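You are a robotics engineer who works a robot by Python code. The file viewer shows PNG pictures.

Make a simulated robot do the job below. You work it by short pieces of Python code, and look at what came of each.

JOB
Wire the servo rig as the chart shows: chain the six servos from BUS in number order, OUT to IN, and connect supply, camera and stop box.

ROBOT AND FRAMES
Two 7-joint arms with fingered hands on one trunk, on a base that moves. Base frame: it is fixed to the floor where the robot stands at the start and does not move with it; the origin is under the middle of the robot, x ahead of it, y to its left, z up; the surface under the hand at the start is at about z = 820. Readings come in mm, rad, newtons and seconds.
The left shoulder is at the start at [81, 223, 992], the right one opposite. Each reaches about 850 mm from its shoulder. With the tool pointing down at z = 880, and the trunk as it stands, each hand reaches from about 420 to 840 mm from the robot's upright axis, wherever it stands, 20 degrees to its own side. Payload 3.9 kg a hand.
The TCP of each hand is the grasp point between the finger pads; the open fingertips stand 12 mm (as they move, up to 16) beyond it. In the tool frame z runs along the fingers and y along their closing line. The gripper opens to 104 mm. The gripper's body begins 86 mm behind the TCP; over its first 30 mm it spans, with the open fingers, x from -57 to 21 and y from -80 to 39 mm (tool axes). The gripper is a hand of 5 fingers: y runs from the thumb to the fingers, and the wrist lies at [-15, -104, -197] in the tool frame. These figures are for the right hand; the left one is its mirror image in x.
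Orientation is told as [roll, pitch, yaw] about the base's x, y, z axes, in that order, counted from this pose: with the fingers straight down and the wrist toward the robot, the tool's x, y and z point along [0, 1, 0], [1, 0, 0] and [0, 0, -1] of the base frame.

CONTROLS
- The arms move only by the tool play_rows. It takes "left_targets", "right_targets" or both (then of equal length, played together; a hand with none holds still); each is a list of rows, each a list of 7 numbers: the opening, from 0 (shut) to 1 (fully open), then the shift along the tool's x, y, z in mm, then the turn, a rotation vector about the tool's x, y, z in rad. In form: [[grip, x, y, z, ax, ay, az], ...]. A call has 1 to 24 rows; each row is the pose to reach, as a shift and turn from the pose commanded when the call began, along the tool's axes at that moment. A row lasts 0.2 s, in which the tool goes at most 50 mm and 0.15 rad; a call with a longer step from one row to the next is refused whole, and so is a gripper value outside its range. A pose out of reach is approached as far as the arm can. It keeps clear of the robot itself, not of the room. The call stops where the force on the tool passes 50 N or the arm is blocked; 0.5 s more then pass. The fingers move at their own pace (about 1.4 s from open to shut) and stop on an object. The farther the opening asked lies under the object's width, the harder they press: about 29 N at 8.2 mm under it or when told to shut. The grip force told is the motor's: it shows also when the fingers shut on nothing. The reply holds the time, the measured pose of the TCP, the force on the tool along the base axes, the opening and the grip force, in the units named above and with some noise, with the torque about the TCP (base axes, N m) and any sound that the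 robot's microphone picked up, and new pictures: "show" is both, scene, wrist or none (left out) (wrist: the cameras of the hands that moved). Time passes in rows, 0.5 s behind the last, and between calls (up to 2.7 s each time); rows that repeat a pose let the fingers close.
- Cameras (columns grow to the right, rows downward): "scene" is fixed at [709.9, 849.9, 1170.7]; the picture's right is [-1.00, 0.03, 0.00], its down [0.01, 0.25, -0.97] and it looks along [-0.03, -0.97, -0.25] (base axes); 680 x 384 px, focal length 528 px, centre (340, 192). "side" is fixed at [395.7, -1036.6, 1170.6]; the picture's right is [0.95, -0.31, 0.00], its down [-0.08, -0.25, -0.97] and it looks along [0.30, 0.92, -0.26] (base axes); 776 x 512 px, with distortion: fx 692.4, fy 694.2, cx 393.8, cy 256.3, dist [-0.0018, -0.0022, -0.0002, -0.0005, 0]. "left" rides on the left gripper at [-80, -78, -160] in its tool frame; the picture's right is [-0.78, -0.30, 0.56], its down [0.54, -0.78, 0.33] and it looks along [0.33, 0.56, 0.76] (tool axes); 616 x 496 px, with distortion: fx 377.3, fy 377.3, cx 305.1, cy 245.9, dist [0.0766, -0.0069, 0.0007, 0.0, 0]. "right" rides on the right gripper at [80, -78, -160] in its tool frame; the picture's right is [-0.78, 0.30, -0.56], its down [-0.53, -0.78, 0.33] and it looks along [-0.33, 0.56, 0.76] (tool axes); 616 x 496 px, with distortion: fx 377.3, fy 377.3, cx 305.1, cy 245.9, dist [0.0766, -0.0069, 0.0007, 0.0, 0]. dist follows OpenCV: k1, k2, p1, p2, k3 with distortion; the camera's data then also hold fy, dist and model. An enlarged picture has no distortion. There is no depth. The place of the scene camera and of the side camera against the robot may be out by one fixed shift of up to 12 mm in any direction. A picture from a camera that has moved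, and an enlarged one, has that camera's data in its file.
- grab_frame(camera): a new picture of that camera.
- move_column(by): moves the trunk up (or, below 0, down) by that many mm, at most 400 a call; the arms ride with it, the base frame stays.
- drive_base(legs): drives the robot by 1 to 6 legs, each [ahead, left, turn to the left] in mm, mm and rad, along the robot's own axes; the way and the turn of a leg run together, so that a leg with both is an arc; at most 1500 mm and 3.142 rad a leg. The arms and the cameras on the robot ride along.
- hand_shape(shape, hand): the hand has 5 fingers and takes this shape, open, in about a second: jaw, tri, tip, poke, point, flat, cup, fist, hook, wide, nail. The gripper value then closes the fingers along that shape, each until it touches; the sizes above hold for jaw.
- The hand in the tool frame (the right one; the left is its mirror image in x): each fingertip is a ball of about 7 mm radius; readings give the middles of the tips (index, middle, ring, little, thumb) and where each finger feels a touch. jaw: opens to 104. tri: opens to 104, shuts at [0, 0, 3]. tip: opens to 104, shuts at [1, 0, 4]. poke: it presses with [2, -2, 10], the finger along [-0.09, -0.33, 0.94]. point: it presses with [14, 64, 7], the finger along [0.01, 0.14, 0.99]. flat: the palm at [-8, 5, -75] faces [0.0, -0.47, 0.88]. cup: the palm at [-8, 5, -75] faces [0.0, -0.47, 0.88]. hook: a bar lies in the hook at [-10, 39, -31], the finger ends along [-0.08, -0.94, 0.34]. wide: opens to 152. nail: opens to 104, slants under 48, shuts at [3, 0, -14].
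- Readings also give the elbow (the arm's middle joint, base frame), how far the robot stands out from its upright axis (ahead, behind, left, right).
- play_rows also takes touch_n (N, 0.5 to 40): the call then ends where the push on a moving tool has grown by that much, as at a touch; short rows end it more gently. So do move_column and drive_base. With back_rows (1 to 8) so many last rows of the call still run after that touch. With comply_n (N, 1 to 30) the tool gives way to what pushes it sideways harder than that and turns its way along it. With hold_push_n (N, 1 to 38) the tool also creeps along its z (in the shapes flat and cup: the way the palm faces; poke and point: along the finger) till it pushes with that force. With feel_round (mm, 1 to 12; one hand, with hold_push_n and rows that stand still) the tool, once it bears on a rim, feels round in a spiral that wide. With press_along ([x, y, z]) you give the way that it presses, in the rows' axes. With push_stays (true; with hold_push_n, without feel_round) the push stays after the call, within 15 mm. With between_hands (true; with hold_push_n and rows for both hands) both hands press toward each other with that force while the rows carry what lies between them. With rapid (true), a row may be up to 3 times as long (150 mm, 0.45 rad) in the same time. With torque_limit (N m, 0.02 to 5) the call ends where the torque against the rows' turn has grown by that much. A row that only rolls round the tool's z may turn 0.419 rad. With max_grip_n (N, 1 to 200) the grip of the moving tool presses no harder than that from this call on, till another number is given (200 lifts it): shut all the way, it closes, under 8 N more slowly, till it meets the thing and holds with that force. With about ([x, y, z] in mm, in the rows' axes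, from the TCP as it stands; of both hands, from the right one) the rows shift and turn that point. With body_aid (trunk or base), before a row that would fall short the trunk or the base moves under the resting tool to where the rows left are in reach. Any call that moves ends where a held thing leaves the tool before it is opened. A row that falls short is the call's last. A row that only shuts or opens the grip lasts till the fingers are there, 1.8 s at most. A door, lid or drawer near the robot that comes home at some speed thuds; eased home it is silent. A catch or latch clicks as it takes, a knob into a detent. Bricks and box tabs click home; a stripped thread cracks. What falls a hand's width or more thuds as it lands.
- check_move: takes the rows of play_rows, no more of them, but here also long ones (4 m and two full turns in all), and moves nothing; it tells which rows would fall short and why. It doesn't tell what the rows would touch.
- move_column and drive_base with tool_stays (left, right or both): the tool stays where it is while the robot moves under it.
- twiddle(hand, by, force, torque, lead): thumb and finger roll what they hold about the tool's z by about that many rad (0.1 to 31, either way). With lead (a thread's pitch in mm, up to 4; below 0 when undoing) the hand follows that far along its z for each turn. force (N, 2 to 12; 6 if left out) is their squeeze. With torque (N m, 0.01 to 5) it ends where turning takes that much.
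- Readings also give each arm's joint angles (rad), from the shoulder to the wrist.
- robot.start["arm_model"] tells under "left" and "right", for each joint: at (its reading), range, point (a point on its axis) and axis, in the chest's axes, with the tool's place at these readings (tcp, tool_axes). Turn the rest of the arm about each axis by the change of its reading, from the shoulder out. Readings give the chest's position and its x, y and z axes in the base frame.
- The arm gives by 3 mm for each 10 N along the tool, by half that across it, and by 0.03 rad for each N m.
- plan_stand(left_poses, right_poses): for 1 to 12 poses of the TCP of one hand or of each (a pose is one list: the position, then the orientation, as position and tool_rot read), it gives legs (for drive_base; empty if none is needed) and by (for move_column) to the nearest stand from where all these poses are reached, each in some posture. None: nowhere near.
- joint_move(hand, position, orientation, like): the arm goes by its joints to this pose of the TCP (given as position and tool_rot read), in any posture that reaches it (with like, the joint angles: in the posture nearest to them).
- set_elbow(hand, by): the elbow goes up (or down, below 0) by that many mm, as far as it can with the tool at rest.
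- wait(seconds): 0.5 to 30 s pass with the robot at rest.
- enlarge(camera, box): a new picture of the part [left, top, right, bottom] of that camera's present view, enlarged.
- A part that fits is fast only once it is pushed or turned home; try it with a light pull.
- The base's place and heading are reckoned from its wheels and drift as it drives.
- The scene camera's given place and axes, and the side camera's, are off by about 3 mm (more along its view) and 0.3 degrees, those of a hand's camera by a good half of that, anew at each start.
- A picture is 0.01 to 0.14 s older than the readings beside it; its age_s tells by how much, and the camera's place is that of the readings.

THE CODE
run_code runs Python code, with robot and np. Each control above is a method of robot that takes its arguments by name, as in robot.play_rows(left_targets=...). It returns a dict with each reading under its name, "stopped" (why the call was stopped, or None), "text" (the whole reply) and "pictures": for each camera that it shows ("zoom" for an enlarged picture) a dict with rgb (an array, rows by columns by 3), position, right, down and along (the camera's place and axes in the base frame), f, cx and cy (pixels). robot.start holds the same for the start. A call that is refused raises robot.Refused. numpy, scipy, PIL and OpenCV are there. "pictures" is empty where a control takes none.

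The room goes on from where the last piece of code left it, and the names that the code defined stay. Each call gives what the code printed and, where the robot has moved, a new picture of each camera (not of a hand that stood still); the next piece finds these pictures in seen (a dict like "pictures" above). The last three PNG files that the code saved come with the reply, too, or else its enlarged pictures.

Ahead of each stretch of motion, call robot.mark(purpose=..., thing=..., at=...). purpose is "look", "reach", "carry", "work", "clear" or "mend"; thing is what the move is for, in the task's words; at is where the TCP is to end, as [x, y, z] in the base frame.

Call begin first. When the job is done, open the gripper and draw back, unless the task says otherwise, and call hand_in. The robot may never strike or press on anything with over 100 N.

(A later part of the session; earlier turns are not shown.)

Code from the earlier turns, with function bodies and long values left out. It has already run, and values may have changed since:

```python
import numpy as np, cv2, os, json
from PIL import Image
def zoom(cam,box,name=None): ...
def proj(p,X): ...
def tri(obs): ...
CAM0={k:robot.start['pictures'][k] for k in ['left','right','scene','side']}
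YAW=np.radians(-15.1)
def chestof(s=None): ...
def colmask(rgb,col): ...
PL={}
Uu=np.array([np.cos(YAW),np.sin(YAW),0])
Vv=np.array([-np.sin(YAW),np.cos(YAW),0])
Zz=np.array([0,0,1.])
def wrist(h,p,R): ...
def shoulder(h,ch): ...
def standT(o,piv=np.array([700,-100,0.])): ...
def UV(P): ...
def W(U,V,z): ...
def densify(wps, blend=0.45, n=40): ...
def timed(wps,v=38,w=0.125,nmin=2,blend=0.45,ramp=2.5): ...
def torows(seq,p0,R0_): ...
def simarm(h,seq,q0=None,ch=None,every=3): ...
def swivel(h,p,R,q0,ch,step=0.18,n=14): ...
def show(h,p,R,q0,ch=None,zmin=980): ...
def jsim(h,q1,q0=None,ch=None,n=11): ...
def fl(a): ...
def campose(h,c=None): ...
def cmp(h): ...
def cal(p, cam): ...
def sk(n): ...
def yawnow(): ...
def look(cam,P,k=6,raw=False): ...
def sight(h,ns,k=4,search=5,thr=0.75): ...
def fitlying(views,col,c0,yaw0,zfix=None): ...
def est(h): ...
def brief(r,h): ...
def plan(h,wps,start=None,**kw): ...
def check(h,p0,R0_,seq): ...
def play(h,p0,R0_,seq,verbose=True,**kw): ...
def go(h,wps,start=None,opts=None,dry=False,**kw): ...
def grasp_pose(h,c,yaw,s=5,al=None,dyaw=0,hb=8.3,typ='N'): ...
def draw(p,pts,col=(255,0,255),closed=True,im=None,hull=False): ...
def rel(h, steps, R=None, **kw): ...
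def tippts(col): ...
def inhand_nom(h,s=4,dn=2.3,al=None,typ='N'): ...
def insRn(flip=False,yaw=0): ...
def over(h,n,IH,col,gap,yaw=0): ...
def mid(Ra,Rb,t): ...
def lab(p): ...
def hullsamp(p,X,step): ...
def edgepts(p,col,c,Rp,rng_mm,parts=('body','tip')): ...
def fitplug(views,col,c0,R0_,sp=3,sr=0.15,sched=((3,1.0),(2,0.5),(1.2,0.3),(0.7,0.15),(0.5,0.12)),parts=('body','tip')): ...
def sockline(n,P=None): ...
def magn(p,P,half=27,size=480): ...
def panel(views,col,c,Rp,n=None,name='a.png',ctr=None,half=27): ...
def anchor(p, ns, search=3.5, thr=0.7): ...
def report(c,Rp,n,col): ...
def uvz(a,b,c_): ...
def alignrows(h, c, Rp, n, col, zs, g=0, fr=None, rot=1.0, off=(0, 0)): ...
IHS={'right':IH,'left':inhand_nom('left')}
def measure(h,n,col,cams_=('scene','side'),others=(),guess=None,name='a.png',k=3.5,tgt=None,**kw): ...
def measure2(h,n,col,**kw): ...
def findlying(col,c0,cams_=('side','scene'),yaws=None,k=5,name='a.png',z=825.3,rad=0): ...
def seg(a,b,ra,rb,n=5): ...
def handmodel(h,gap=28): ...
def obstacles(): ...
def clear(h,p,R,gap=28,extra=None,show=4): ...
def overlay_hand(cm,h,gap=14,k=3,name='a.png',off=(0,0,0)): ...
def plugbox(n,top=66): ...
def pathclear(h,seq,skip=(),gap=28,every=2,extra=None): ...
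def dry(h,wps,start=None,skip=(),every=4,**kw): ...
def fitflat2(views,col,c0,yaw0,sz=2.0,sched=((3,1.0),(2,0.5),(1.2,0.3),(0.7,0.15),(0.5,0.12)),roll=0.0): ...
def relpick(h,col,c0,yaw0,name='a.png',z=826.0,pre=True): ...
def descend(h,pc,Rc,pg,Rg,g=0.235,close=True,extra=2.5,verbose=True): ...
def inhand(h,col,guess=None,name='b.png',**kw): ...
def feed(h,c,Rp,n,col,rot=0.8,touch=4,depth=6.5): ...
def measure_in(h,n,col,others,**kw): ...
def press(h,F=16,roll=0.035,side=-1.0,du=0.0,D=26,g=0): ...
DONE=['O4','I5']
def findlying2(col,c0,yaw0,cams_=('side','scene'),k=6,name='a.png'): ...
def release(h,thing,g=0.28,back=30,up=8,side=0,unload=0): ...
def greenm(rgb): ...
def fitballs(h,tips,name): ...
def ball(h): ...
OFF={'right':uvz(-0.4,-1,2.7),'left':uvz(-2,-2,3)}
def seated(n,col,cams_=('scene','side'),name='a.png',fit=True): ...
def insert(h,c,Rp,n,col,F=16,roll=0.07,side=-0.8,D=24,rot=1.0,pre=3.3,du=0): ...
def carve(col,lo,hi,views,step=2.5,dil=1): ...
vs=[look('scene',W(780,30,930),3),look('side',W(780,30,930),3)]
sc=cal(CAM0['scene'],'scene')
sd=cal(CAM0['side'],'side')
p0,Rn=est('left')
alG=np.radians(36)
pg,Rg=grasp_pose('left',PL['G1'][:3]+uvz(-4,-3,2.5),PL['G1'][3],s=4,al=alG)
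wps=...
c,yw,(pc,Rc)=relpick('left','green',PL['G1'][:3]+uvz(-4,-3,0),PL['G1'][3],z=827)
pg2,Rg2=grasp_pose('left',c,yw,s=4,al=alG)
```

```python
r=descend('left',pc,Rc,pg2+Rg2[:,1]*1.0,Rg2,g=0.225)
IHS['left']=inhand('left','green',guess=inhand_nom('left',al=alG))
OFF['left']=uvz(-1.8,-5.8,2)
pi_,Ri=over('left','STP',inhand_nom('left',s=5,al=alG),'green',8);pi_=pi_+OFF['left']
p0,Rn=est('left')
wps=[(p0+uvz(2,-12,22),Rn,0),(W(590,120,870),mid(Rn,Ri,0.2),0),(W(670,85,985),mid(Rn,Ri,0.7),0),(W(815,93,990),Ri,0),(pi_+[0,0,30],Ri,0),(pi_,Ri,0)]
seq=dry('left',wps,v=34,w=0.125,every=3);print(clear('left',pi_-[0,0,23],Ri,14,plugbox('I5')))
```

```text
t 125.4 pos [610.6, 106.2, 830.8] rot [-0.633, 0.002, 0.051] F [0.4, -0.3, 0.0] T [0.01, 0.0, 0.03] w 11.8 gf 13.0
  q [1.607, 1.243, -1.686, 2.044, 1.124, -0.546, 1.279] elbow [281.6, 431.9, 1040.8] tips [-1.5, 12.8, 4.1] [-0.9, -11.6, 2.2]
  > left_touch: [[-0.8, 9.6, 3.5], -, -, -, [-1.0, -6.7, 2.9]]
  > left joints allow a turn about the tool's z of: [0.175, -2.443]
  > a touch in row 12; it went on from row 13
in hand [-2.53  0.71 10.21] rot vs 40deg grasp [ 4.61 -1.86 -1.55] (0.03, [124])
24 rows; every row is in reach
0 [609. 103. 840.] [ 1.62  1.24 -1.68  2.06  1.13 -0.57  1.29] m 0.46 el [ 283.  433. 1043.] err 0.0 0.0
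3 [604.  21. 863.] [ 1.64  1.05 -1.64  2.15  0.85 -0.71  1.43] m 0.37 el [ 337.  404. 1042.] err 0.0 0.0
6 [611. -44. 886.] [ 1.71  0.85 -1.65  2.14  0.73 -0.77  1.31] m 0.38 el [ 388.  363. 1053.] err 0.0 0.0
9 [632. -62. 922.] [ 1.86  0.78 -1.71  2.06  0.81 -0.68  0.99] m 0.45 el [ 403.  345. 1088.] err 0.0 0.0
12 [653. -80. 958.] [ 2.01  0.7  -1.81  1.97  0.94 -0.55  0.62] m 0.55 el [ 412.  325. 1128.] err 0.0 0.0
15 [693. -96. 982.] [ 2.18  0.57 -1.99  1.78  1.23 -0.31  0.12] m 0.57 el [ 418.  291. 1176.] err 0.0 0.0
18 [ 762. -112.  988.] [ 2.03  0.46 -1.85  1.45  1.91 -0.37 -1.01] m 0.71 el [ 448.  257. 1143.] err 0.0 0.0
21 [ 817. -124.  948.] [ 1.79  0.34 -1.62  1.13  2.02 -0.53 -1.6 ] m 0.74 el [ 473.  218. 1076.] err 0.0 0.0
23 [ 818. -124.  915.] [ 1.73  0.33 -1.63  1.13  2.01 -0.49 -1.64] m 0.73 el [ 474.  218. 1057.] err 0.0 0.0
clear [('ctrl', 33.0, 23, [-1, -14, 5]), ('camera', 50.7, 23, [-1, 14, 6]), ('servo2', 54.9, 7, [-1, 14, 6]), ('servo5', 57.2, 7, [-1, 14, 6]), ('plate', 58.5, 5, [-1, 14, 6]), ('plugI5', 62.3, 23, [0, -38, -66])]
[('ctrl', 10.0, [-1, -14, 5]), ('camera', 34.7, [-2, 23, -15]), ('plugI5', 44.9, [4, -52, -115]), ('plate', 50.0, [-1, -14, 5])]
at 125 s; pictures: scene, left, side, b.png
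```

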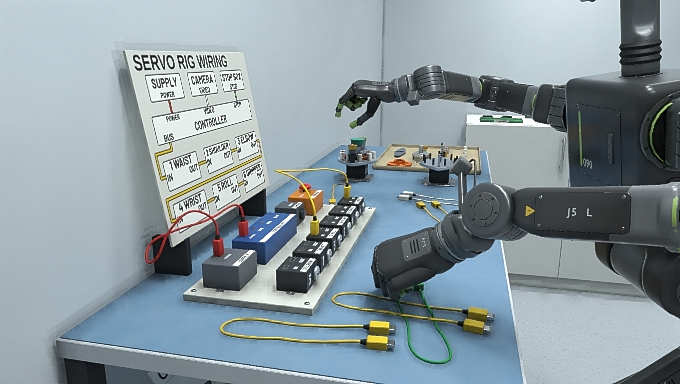

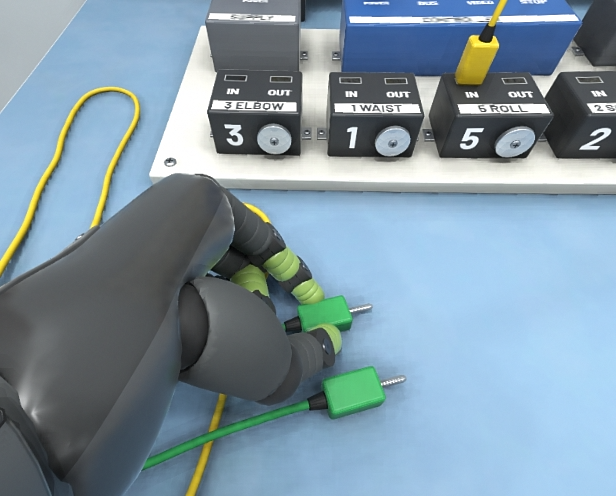

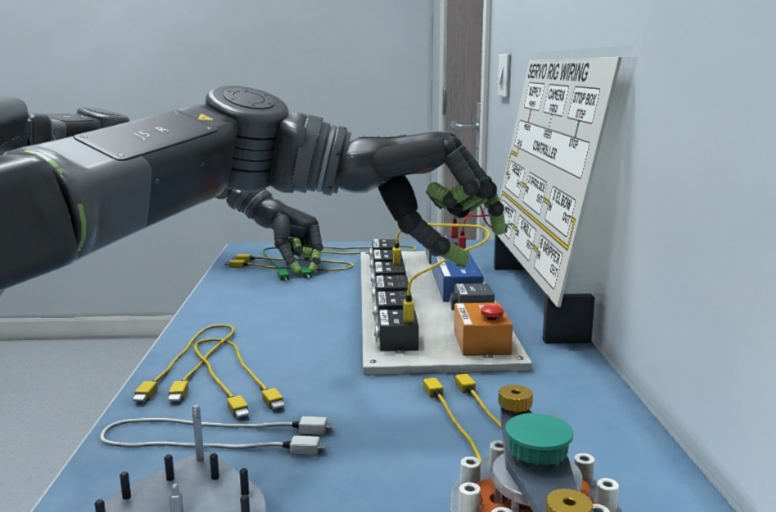

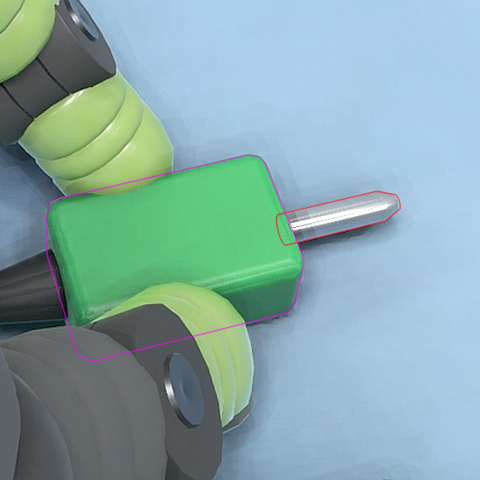

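```python
robot.mark(purpose='carry',thing='green plug to CONTROLLER STOP',at=fl(pi_-[0,0,22]))
r=go('left',wps,v=34,w=0.125)
IHS['left']=inhand('left','green')
c,Rp,ih,va=measure('left','STP','green',others=['VID'])
```

```text
t 130.8 pos [820.7, -127.3, 915.8] rot [0.947, 0.006, -1.831] F [-0.3, -0.4, 0.3] T [0.0, -0.01, 0.0] w 10.9 gf 13.4
  q [1.728, 0.34, -1.616, 1.145, 1.979, -0.485, -1.609] elbow [473.9, 217.4, 1059.1] tips [-1.5, 12.8, 4.1] [-0.5, -13.8, 2.9]
  > left_touch: [[-0.3, 9.9, 4.8], -, -, -, [0.3, -7.1, 2.4]]
  > left joints allow a turn about the tool's z of: [2.269, -3.84]
in hand [-2.18  0.85 11.2 ] rot vs 40deg grasp [ 6.31 -1.39 -1.97] (0.03, [111])
anchor ([1.9, 3.3, -1.1], {'STP': 0.89}) fit (0.1, [113, 92, 97]) moved [ 1.76 -1.37 -0.54]
tip - socket (u,v,z) [ 2.14 -3.08 10.64] tilt about (u,v,z) deg [ 3.43 -1.21  2.63]
in hand [-1.41  1.72 13.18] [ 4.01 -3.04  0.86]
at 131 s; pictures: scene, left, side, b.png, a.png
```

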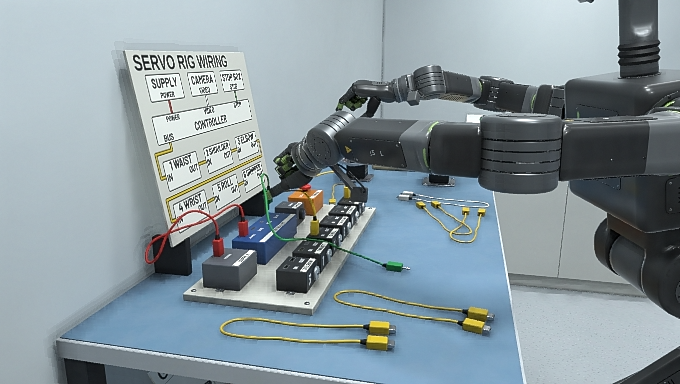

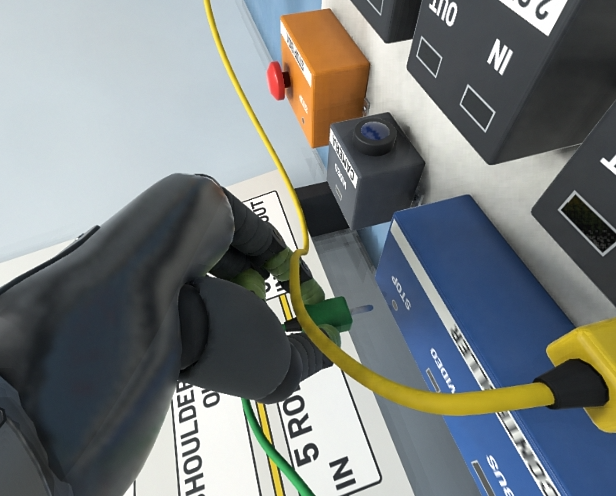

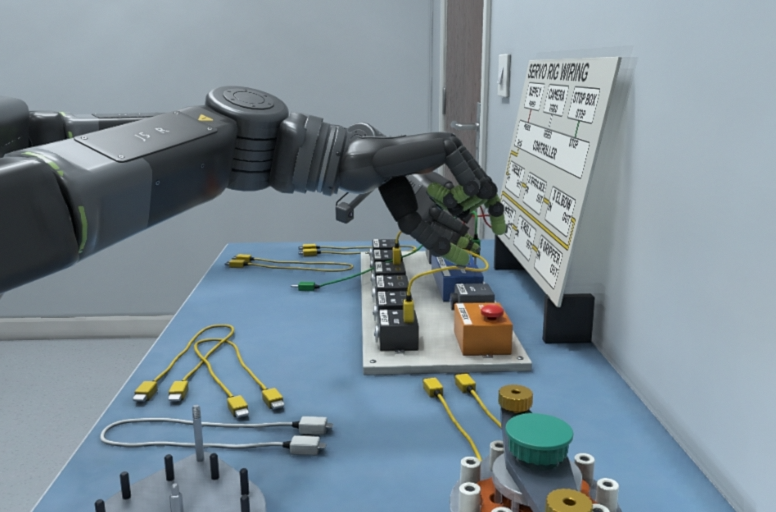

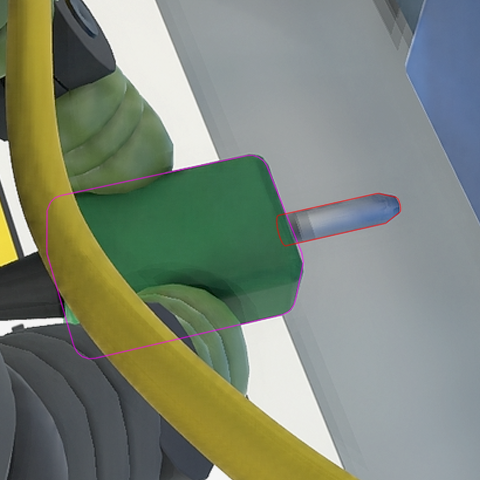

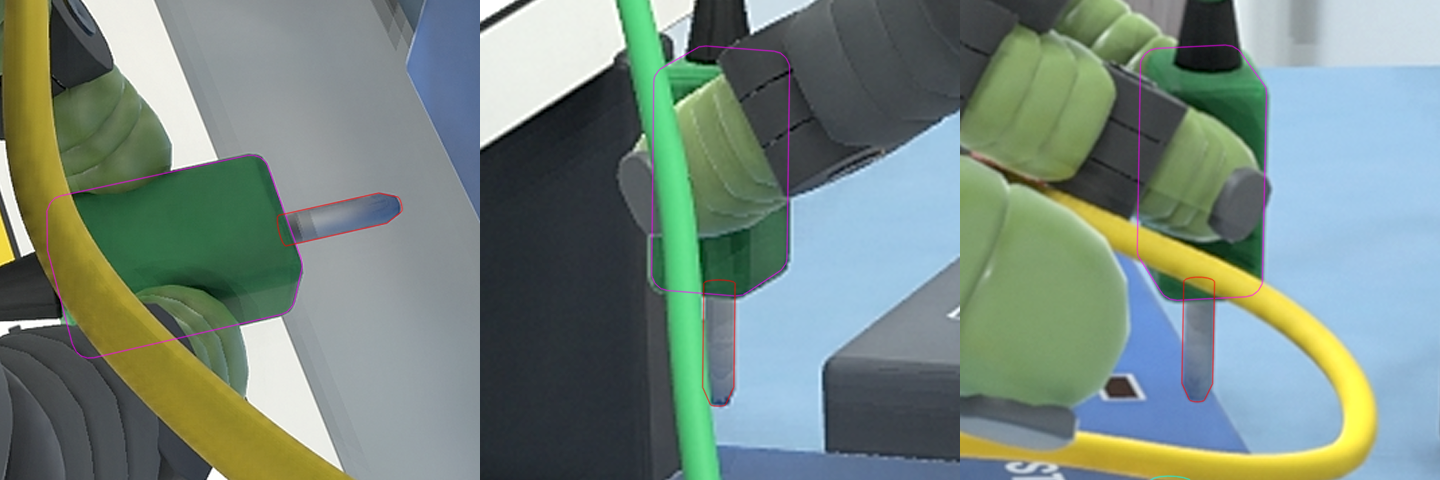

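```python
IHS['left']=ih
r=rel('left',alignrows('left',c,Rp,'STP','green',[8,4.5,2.2],fr=[0.5,0.9],rot=1.0))
c,Rp,ih,va=measure('left','STP','green',others=['VID'])
```

```text
t 132.5 pos [817.8, -120.1, 907.8] rot [0.921, -0.058, -1.832] F [0.8, 1.2, -0.9] T [-0.01, -0.02, 0.02] w 10.9 gf 13.1
  q [1.674, 0.358, -1.553, 1.133, 2.028, -0.506, -1.663] elbow [474.2, 223.3, 1042.2] tips [-1.5, 12.8, 4.1] [-0.5, -13.8, 2.9]
  > left_touch: [[-1.1, 9.9, 4.5], -, -, -, [-0.7, -6.8, 3.2]]
  > left joints allow a turn about the tool's z of: [2.269, -1.396]
anchor ([1.7, 2.4, -0.3], {'STP': 0.88}) fit (0.08, [124, 68, 92]) moved [-0.74  0.58  0.37]
tip - socket (u,v,z) [-0.77  0.31  2.44] tilt about (u,v,z) deg [0.   0.51 1.29]
in hand [-1.62  1.37 12.27] [ 2.98 -3.31  1.93]
at 132 s; pictures: scene, left, side, a.png
```

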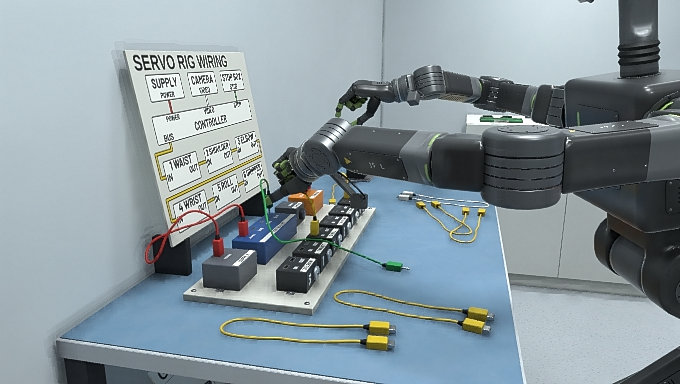

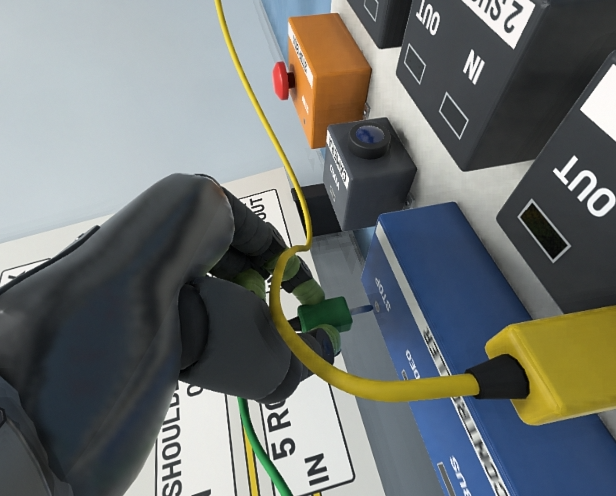

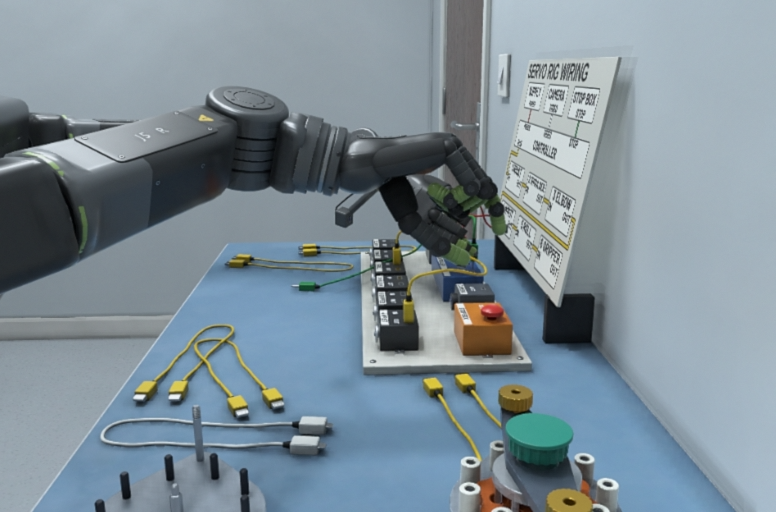

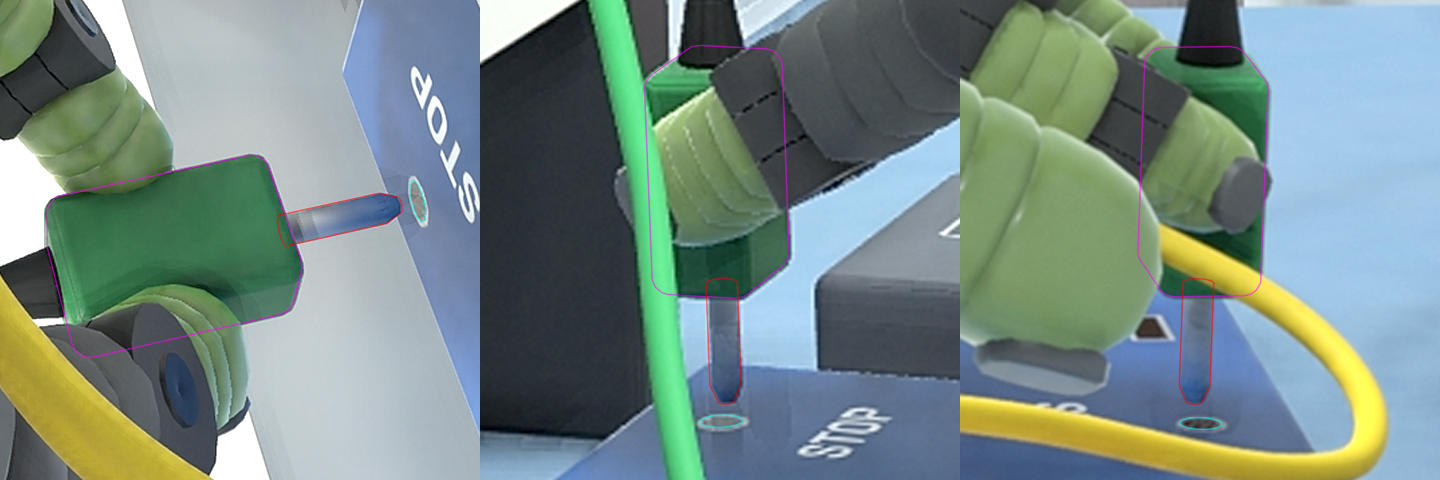

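```python
IHS['left']=ih
r=insert('left',c,Rp,'STP','green',F=15,roll=0.05,pre=7.5,D=24,rot=0)
seated('STP','green',cams_=('scene','side'))
Image.fromarray(look('left',sk('STP')+[0,0,10],4)['rgb']).save('b.png')
```

```text
STOPPED: stopped in row 19 (left hand): the force on the tool changed by as much as was asked; the commanded pose now lies on the row's line, as far along as the tool got
t 137.0 pos [817.9, -120.2, 886.2] rot [0.926, -0.107, -1.831] F [-3.8, -0.7, 3.7] T [-0.01, 0.01, -0.04] w 9.4 gf 29.2
  q [1.587, 0.358, -1.475, 1.11, 2.04, -0.503, -1.737] elbow [472.3, 226.9, 1018.5] tips [-1.5, 12.8, 4.1] [2.8, -10.0, 2.4]
  > left_touch: [[0.3, 9.7, 3.3], -, -, -, [3.2, -6.1, 1.4]]
  > left joints allow a turn about the tool's z of: [2.443, -4.014]
  > heard: snap
  > stopped in row 19 (left hand): the force on the tool changed by as much as was asked; the commanded pose now lies on the row's line, as far along as the tool got
STP gap under body -0.89 offset [ 1.28 -0.24] (0.04, [45, 56])
at 137 s; pictures: scene, left, side, a.png, b.png
```

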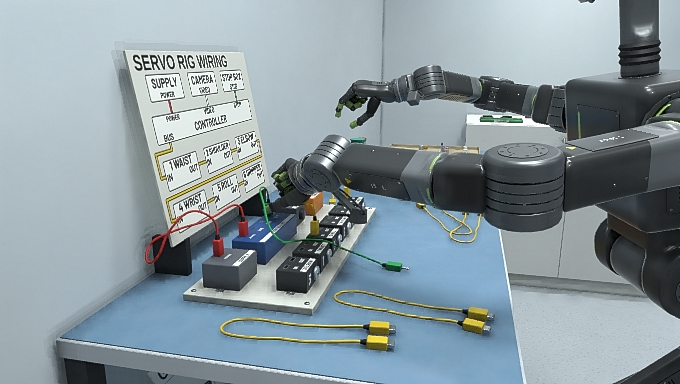

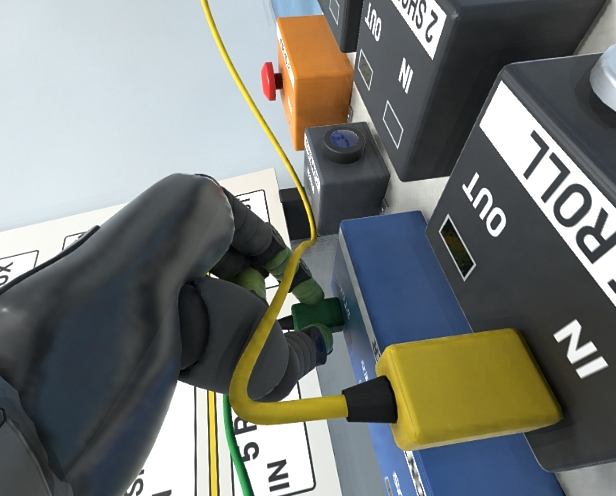

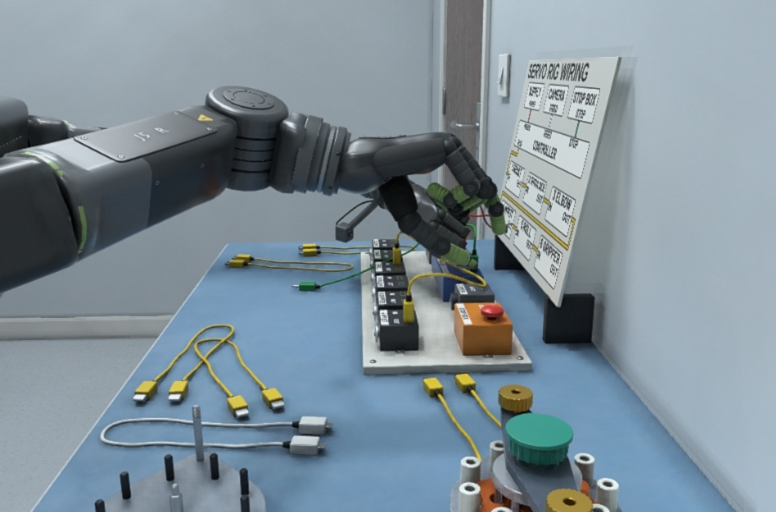

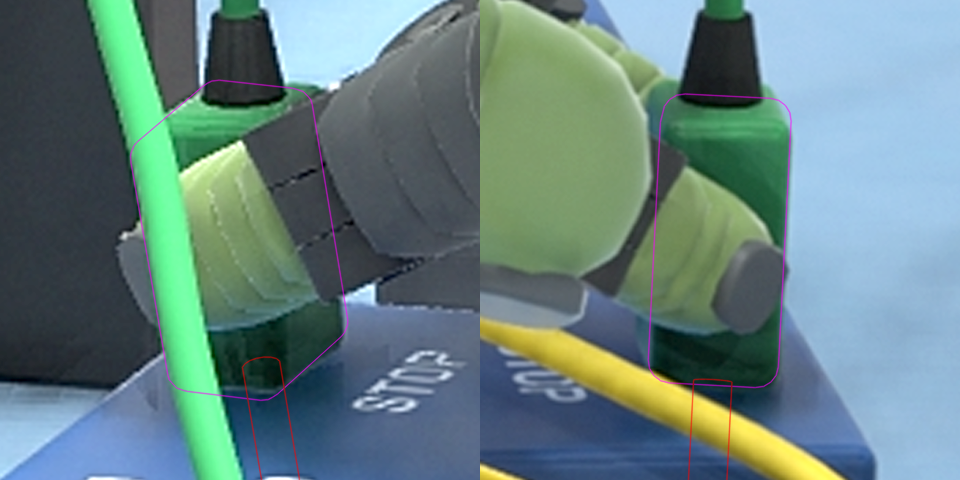

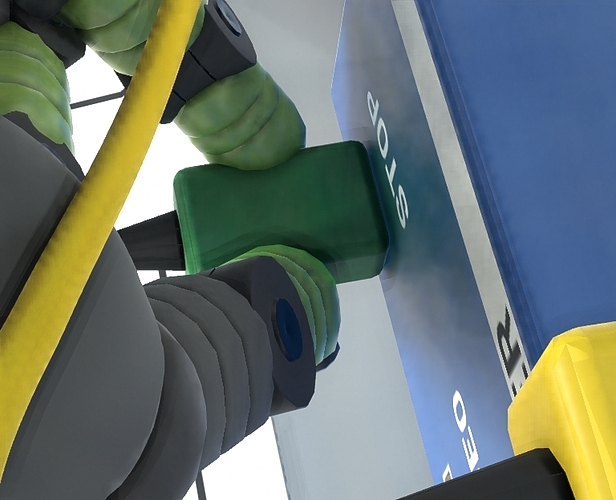

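```python
r=release('left','green plug in CONTROLLER STOP',unload=4,back=30,up=28)
DONE.append('STP')
c0=tri([(sc,394,266),(sd,306,286)])[0];print(UV(c0))
PL['G2']=findlying2('green',[c0[0],c0[1],824],np.radians(175),name='b.png')
for h in('left','right'):
    for al in(38,30):
        pg,Rg=grasp_pose(h,PL['G2'][:3]+[0,0,1.5],PL['G2'][3],s=4,al=np.radians(al));print(h,al,clear(h,pg,Rg,28,plugbox('I5'),show=2),np.linalg.norm(wrist(h,pg,Rg)-shoulder(h,chestof())).round())
        show(h,pg,Rg,[1.8,0.5,-1.8,1.2,1.8,-1.5,-1.0] if h=='left' else [1.9,0.2,-1.9,1.4,2.2,-1.3,-1.2],zmin=1040)
```

```text
t 138.4 pos [797.4, -111.1, 936.1] rot [0.925, -0.106, -1.83] F [0.3, -0.3, 0.5] T [-0.02, 0.01, -0.02] w 31.6 gf 0.2
  q [1.71, 0.447, -1.546, 1.274, 1.997, -0.487, -1.553] elbow [464.7, 249.0, 1053.7] tips [0.5, 22.1, 3.9] [0.3, -22.9, 3.0]
  > left joints allow a turn about the tool's z of: [2.618, -1.222]
[573.5 181.6 824.8]
plug [602.28  25.71 823.78] UV [574.8 181.7 823.8] yaw 156.8 rel rig 171.9 (0.09, [168, 163])
left 38 [('servo5', -0.6, [42, 22, -85]), ('plate', 7.8, [44, 14, -42])] 622.0
   [ 1.74  0.07 -2.29  0.46  2.86 -1.94 -1.43] 0.0 [ 487.  134. 1050.]
   [ 1.72  0.09 -2.14  0.46  2.72 -1.95 -1.39] 0.05 [ 487.  139. 1043.]
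left 30 [('servo5', 12.8, [42, 22, -85]), ('plate', 14.6, [44, 14, -42])] 599.0
   [ 1.87  0.19 -2.3   0.76  2.86 -1.7  -1.47] 0.0 [ 482.  174. 1089.]
   [ 1.85  0.2  -2.24  0.76  2.81 -1.71 -1.44] 0.06 [ 482.  178. 1084.]
   [ 1.79  0.24 -2.04  0.76  2.63 -1.74 -1.37] 0.23 [ 481.  189. 1067.]
   [ 1.72  0.27 -1.83  0.76  2.46 -1.79 -1.3 ] 0.22 [ 480.  195. 1049.]
right 38 [('servo1', -1.4, [-42, 22, -85]), ('servo5', -0.2, [-42, 22, -85])] 572.0
   [ 1.8   0.08 -2.04  1.    2.86 -0.93 -0.59] 0.0 [ 486. -327. 1073.]
   [ 1.78  0.09 -2.    1.    2.81 -0.93 -0.56] 0.05 [ 486. -330. 1067.]
   [ 1.71  0.12 -1.84  1.    2.61 -0.97 -0.47] 0.26 [ 486. -338. 1046.]
right 30 [('servo1', 10.4, [-42, 22, -85]), ('servo5', 11.8, [-42, 22, -85])] 554.0
   [ 1.9   0.08 -2.13  1.13  2.86 -0.78 -0.6 ] 0.0 [ 483. -328. 1104.]
   [ 1.85  0.11 -2.02  1.13  2.71 -0.8  -0.51] 0.16 [ 484. -337. 1089.]
   [ 1.77  0.14 -1.88  1.13  2.5  -0.85 -0.41] 0.36 [ 485. -346. 1067.]
   [ 1.69  0.16 -1.72  1.13  2.31 -0.91 -0.32] 0.56 [ 484. -351. 1042.]
at 139 s; pictures: scene, left, side, b.png
```

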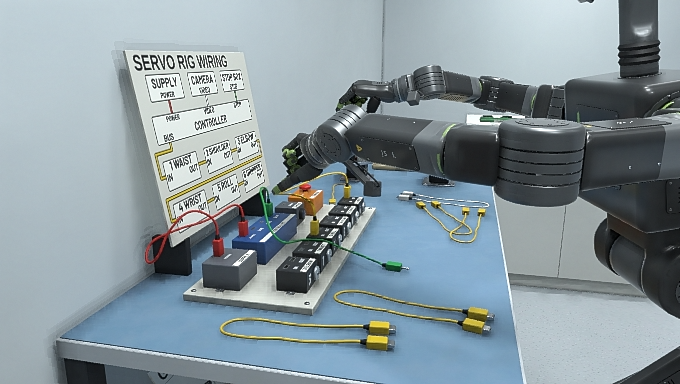

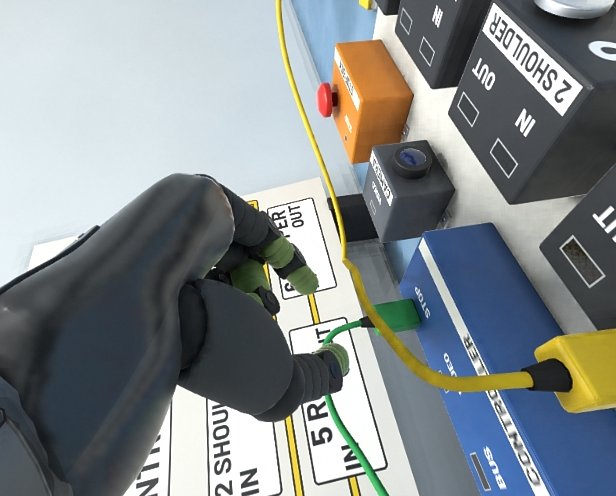

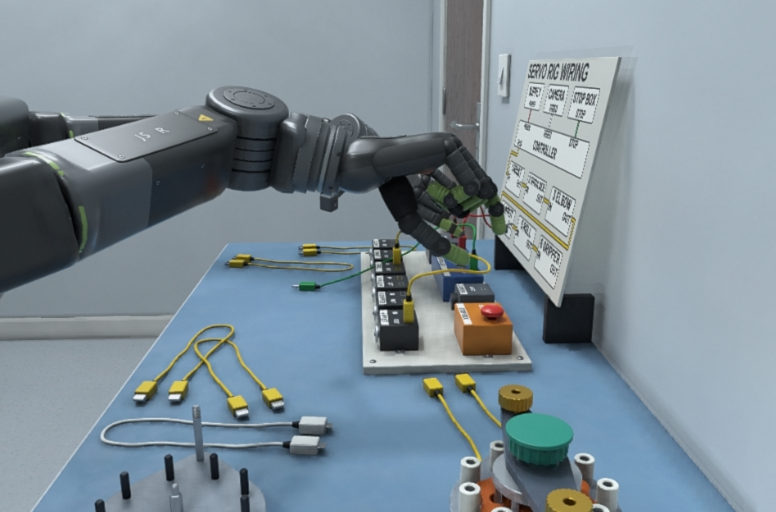

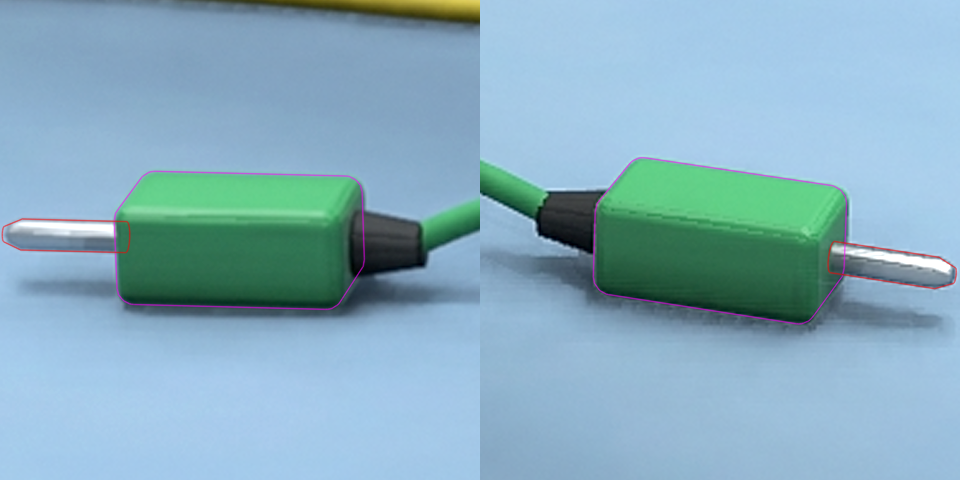

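```python
import inspect, time
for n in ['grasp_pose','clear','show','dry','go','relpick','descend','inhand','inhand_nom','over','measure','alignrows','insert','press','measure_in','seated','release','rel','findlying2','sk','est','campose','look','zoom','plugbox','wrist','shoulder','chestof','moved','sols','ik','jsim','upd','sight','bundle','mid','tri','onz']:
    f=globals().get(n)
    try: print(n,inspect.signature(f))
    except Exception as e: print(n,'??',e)
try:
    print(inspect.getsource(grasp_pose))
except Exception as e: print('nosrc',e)
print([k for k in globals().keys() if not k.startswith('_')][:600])
a=robot.grab_frame(camera='scene'); b=robot.grab_frame(camera='side')
from PIL import Image
Image.fromarray(a['pictures']['scene']['rgb']).save('/tmp/sc.png'); Image.fromarray(b['pictures']['side']['rgb']).save('/tmp/sd.png')
```

```text
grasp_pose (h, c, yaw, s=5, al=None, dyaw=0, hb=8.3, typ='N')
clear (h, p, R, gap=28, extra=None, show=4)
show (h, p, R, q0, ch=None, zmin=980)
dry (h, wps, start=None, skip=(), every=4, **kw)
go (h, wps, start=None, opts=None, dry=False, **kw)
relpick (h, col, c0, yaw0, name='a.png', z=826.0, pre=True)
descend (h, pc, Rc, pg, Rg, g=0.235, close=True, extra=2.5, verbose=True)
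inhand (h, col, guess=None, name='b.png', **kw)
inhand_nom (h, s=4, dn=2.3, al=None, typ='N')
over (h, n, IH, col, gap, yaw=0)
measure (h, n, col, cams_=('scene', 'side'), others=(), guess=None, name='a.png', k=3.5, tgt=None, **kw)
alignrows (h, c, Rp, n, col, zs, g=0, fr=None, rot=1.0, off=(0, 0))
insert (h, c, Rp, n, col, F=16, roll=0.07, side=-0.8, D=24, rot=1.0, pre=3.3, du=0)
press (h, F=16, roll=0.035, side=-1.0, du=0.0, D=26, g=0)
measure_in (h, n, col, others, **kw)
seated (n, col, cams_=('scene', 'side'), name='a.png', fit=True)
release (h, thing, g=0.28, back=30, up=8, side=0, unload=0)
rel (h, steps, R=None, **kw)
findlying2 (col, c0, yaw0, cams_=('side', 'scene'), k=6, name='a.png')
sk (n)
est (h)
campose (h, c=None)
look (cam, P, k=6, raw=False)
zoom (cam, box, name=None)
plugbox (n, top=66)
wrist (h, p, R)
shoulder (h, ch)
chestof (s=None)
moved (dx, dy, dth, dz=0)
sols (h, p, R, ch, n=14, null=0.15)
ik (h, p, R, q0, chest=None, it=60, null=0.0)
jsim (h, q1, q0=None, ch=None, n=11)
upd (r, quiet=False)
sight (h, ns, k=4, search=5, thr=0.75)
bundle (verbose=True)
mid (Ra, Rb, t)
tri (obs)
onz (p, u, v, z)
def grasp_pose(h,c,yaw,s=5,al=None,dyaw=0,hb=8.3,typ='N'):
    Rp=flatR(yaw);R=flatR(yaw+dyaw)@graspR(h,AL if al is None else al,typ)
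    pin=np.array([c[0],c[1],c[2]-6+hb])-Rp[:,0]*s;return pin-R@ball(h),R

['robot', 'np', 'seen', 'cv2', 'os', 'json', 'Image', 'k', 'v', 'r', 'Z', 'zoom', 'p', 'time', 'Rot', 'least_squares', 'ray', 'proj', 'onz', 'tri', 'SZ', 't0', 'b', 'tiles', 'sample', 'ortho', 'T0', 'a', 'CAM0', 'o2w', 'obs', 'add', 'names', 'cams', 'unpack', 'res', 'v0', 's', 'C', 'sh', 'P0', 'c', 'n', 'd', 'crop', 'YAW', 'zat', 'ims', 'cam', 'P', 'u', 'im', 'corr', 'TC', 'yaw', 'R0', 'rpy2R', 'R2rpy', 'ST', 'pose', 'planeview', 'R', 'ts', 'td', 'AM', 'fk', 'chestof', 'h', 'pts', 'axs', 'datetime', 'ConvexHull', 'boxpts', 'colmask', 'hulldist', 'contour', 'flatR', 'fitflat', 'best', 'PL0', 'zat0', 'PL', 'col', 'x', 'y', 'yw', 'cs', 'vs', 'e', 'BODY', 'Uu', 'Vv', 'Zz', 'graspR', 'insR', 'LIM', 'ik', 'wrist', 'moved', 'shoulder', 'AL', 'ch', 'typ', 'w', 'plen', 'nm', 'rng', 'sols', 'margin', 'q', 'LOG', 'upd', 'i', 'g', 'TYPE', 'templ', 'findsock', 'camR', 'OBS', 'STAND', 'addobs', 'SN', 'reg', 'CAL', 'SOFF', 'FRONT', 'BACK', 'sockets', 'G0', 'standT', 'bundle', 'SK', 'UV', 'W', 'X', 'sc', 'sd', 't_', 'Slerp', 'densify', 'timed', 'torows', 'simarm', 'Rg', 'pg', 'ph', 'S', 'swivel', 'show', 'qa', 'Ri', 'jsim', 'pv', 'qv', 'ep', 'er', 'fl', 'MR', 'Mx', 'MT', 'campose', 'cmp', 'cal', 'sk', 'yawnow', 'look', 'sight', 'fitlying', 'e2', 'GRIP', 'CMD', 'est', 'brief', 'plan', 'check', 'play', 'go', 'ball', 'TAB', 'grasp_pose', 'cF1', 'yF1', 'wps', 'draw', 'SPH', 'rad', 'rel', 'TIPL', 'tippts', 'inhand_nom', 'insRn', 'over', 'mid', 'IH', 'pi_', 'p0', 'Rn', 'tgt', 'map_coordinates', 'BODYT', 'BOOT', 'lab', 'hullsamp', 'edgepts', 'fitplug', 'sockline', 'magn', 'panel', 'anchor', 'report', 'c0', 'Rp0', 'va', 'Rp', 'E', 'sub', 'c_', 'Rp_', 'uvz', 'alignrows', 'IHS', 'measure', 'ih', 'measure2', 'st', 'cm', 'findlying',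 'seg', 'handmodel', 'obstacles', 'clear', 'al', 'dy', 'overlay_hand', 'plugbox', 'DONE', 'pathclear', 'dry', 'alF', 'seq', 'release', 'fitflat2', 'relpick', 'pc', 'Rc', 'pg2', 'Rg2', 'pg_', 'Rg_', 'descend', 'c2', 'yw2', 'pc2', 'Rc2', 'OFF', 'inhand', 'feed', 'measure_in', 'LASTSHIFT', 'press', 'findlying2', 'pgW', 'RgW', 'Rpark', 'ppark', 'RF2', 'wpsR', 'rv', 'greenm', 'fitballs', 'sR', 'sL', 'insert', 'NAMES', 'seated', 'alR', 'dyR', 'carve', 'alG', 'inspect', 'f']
at 139 s; pictures: sc.png, sd.png
```

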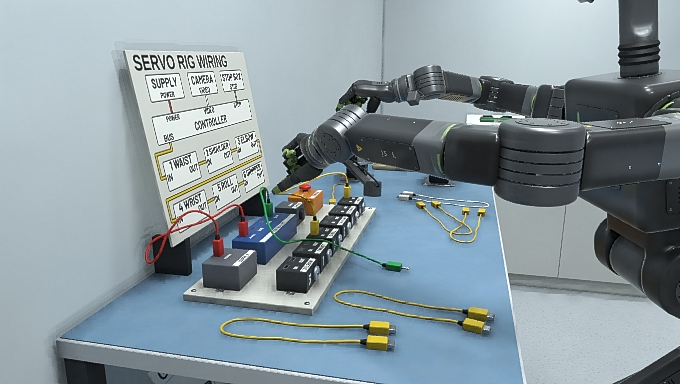

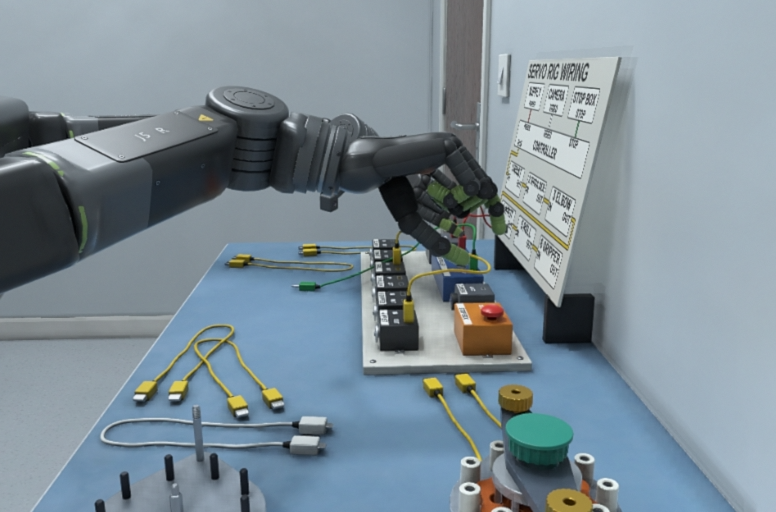

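```python
a=zoom('scene',[130,130,470,322],'a.png');b=zoom('side',[260,200,560,398],'b.png')
```

```text
at 139 s; pictures: 627_zoom.png, 628_zoom.png
```

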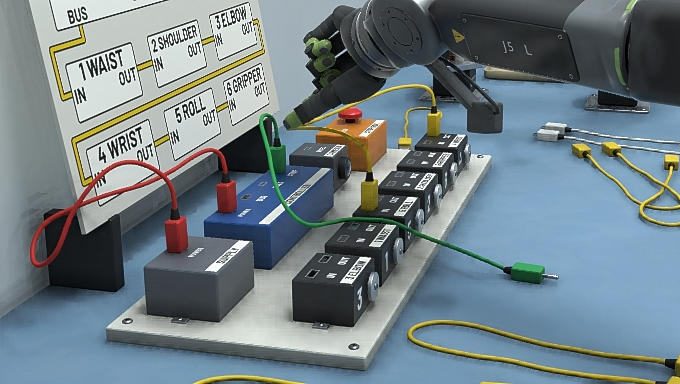

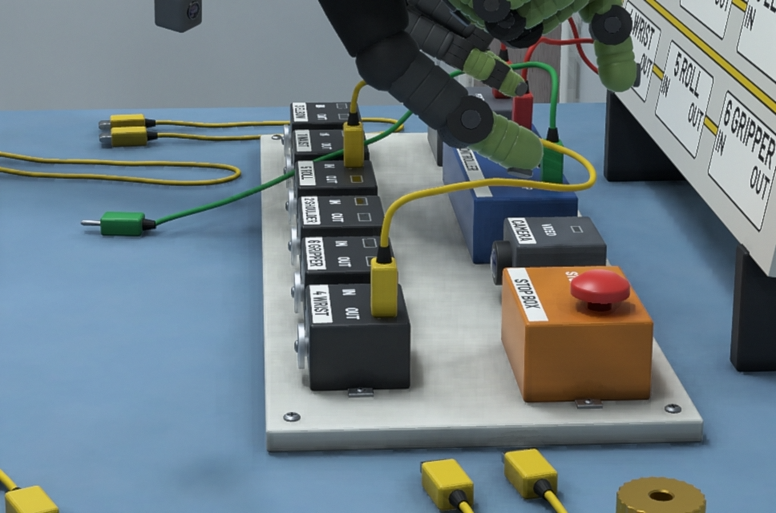

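```python
_ob0=obstacles
def obstacles():
    O=_ob0();O.pop('button');return O
_clear0=clear
def clear(h,p,R,gap=28,extra=None,show=4):
    out=_clear0(h,p,R,gap,extra,show=60);S=handmodel(h,gap);X=p+S[:,:3]@R.T;Q=np.stack([X@Uu,X@Vv,X[:,2]],1)
    d=np.hypot(np.maximum(0,np.linalg.norm(Q[:,:2]-[817.5,-105],axis=1)-16),np.maximum(0,Q[:,2]-892))-S[:,3]
    out.append(('button',round(float(d.min()),1),S[d.argmin(),:3].round().astype(int).tolist()))
    d=Q[:,2]-817.7-S[:,3];m=np.linalg.norm(S[:,:3],axis=1)>45;i=np.nonzero(m)[0][d[m].argmin()]
    out.append(('table',round(float(d[i]),1),S[i,:3].round().astype(int).tolist()))
    return sorted(out,key=lambda t:t[1])[:show]
ex={}
for n in DONE: ex.update(plugbox(n))
for al in(30,34):
  for s_ in (4,7):
    for ps in(0,-20,-30,-40,-50):
        IH=inhand_nom('right',s=s_,al=np.radians(al));p,R=over('right','SBX',IH,'green',-14,yaw=np.radians(ps))
        print(al,s_,ps,[c[:2] for c in clear('right',p,R,16,ex)],[c[:2] for c in clear('right',p,R,26,ex,2)],np.linalg.norm(wrist('right',p,R)-shoulder('right',chestof())).round())
PL['G2']=findlying2('green',PL['G2'][:3],PL['G2'][3],name='a.png')
PL['B1']=findlying2('yellow',W(436,322,823.8),YAW+np.radians(171),name='b.png')
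PL['B2']=findlying2('yellow',W(438,358,823.8),YAW+np.radians(171),name='c.png')
```

```text
30 4 0 [('button', -5.6), ('stopbox', 8.0), ('plugO4', 23.6), ('camera', 30.0)] [('button', -8.6), ('stopbox', 8.0)] 440.0
30 4 -20 [('button', 0.8), ('stopbox', 8.0), ('camera', 25.3), ('plugO4', 25.6)] [('button', -3.3), ('stopbox', 8.0)] 435.0
30 4 -30 [('button', 4.0), ('stopbox', 8.0), ('camera', 24.1), ('plugO4', 29.4)] [('button', -0.1), ('stopbox', 8.0)] 445.0
30 4 -40 [('button', 6.1), ('stopbox', 8.0), ('camera', 23.5), ('plugO4', 33.9)] [('button', 2.3), ('stopbox', 8.0)] 463.0
30 4 -50 [('stopbox', 8.0), ('button', 8.3), ('camera', 23.4), ('servo6', 31.0)] [('button', 5.4), ('stopbox', 8.0)] 487.0
30 7 0 [('button', -3.7), ('stopbox', 11.0), ('plugO4', 26.5), ('camera', 32.1)] [('button', -6.0), ('stopbox', 11.0)] 440.0
30 7 -20 [('button', 1.3), ('stopbox', 11.0), ('camera', 27.8), ('plugO4', 27.9)] [('button', -3.2), ('stopbox', 11.0)] 434.0
30 7 -30 [('button', 4.0), ('stopbox', 11.0), ('camera', 26.7), ('plugO4', 31.2)] [('button', -0.1), ('stopbox', 11.0)] 445.0
30 7 -40 [('button', 6.1), ('stopbox', 11.0), ('camera', 26.2), ('plugO4', 35.0)] [('button', 2.3), ('stopbox', 11.0)] 463.0
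30 7 -50 [('button', 8.3), ('stopbox', 11.0), ('camera', 26.1), ('servo6', 33.1)] [('button', 5.4), ('stopbox', 11.0)] 487.0
34 4 0 [('button', -4.8), ('stopbox', 8.0), ('plugO4', 30.7), ('camera', 30.9)] [('button', -8.0), ('stopbox', 8.0)] 447.0
34 4 -20 [('button', 0.6), ('stopbox', 8.0), ('camera', 26.8), ('plugO4', 30.8)] [('button', -3.5), ('stopbox', 8.0)] 440.0
34 4 -30 [('button', 3.9), ('stopbox', 8.0), ('camera', 25.7), ('plugO4', 33.1)] [('button', -0.1), ('stopbox', 8.0)] 448.0
34 4 -40 [('button', 6.1), ('stopbox', 8.0), ('camera', 25.2), ('plugO4', 36.0)] [('button', 2.4), ('stopbox', 8.0)] 465.0
34 4 -50 [('stopbox', 8.0), ('button', 8.3), ('camera', 25.3), ('servo6', 40.5)] [('button', 5.4), ('stopbox', 8.0)] 487.0
34 7 0 [('button', -3.3), ('stopbox', 11.0), ('camera', 32.8), ('plugO4', 33.6)] [('button', -5.9), ('stopbox', 11.0)] 446.0
34 7 -20 [('button', 1.3), ('stopbox', 11.0), ('camera', 29.4), ('plugO4', 33.0)] [('button', -3.2), ('stopbox', 11.0)] 439.0
34 7 -30 [('button', 3.9), ('stopbox', 11.0), ('camera', 28.4), ('plugO4', 34.9)] [('button', -0.1), ('stopbox', 11.0)] 448.0
34 7 -40 [('button', 6.1), ('stopbox', 11.0), ('camera', 27.9), ('plugO4', 37.2)] [('button', 2.4), ('stopbox', 11.0)] 464.0
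34 7 -50 [('button', 8.3), ('stopbox', 11.0), ('camera', 27.9), ('plugO4', 41.7)] [('button', 5.4), ('stopbox', 11.0)] 487.0
plug [602.34  25.81 823.83] UV [574.8 181.8 823.8] yaw 156.6 rel rig 171.7 (0.09, [168, 161])
plug [507.41 198.31 824.19] UV [438.2 323.6 824.2] yaw 153.9 rel rig 169.0 (0.09, [103, 164])
plug [522.66 231.4  824.07] UV [444.3 359.6 824.1] yaw 148.9 rel rig 164.0 (0.07, [102, 176])
at 139 s; pictures: a.png, b.png, c.png
```

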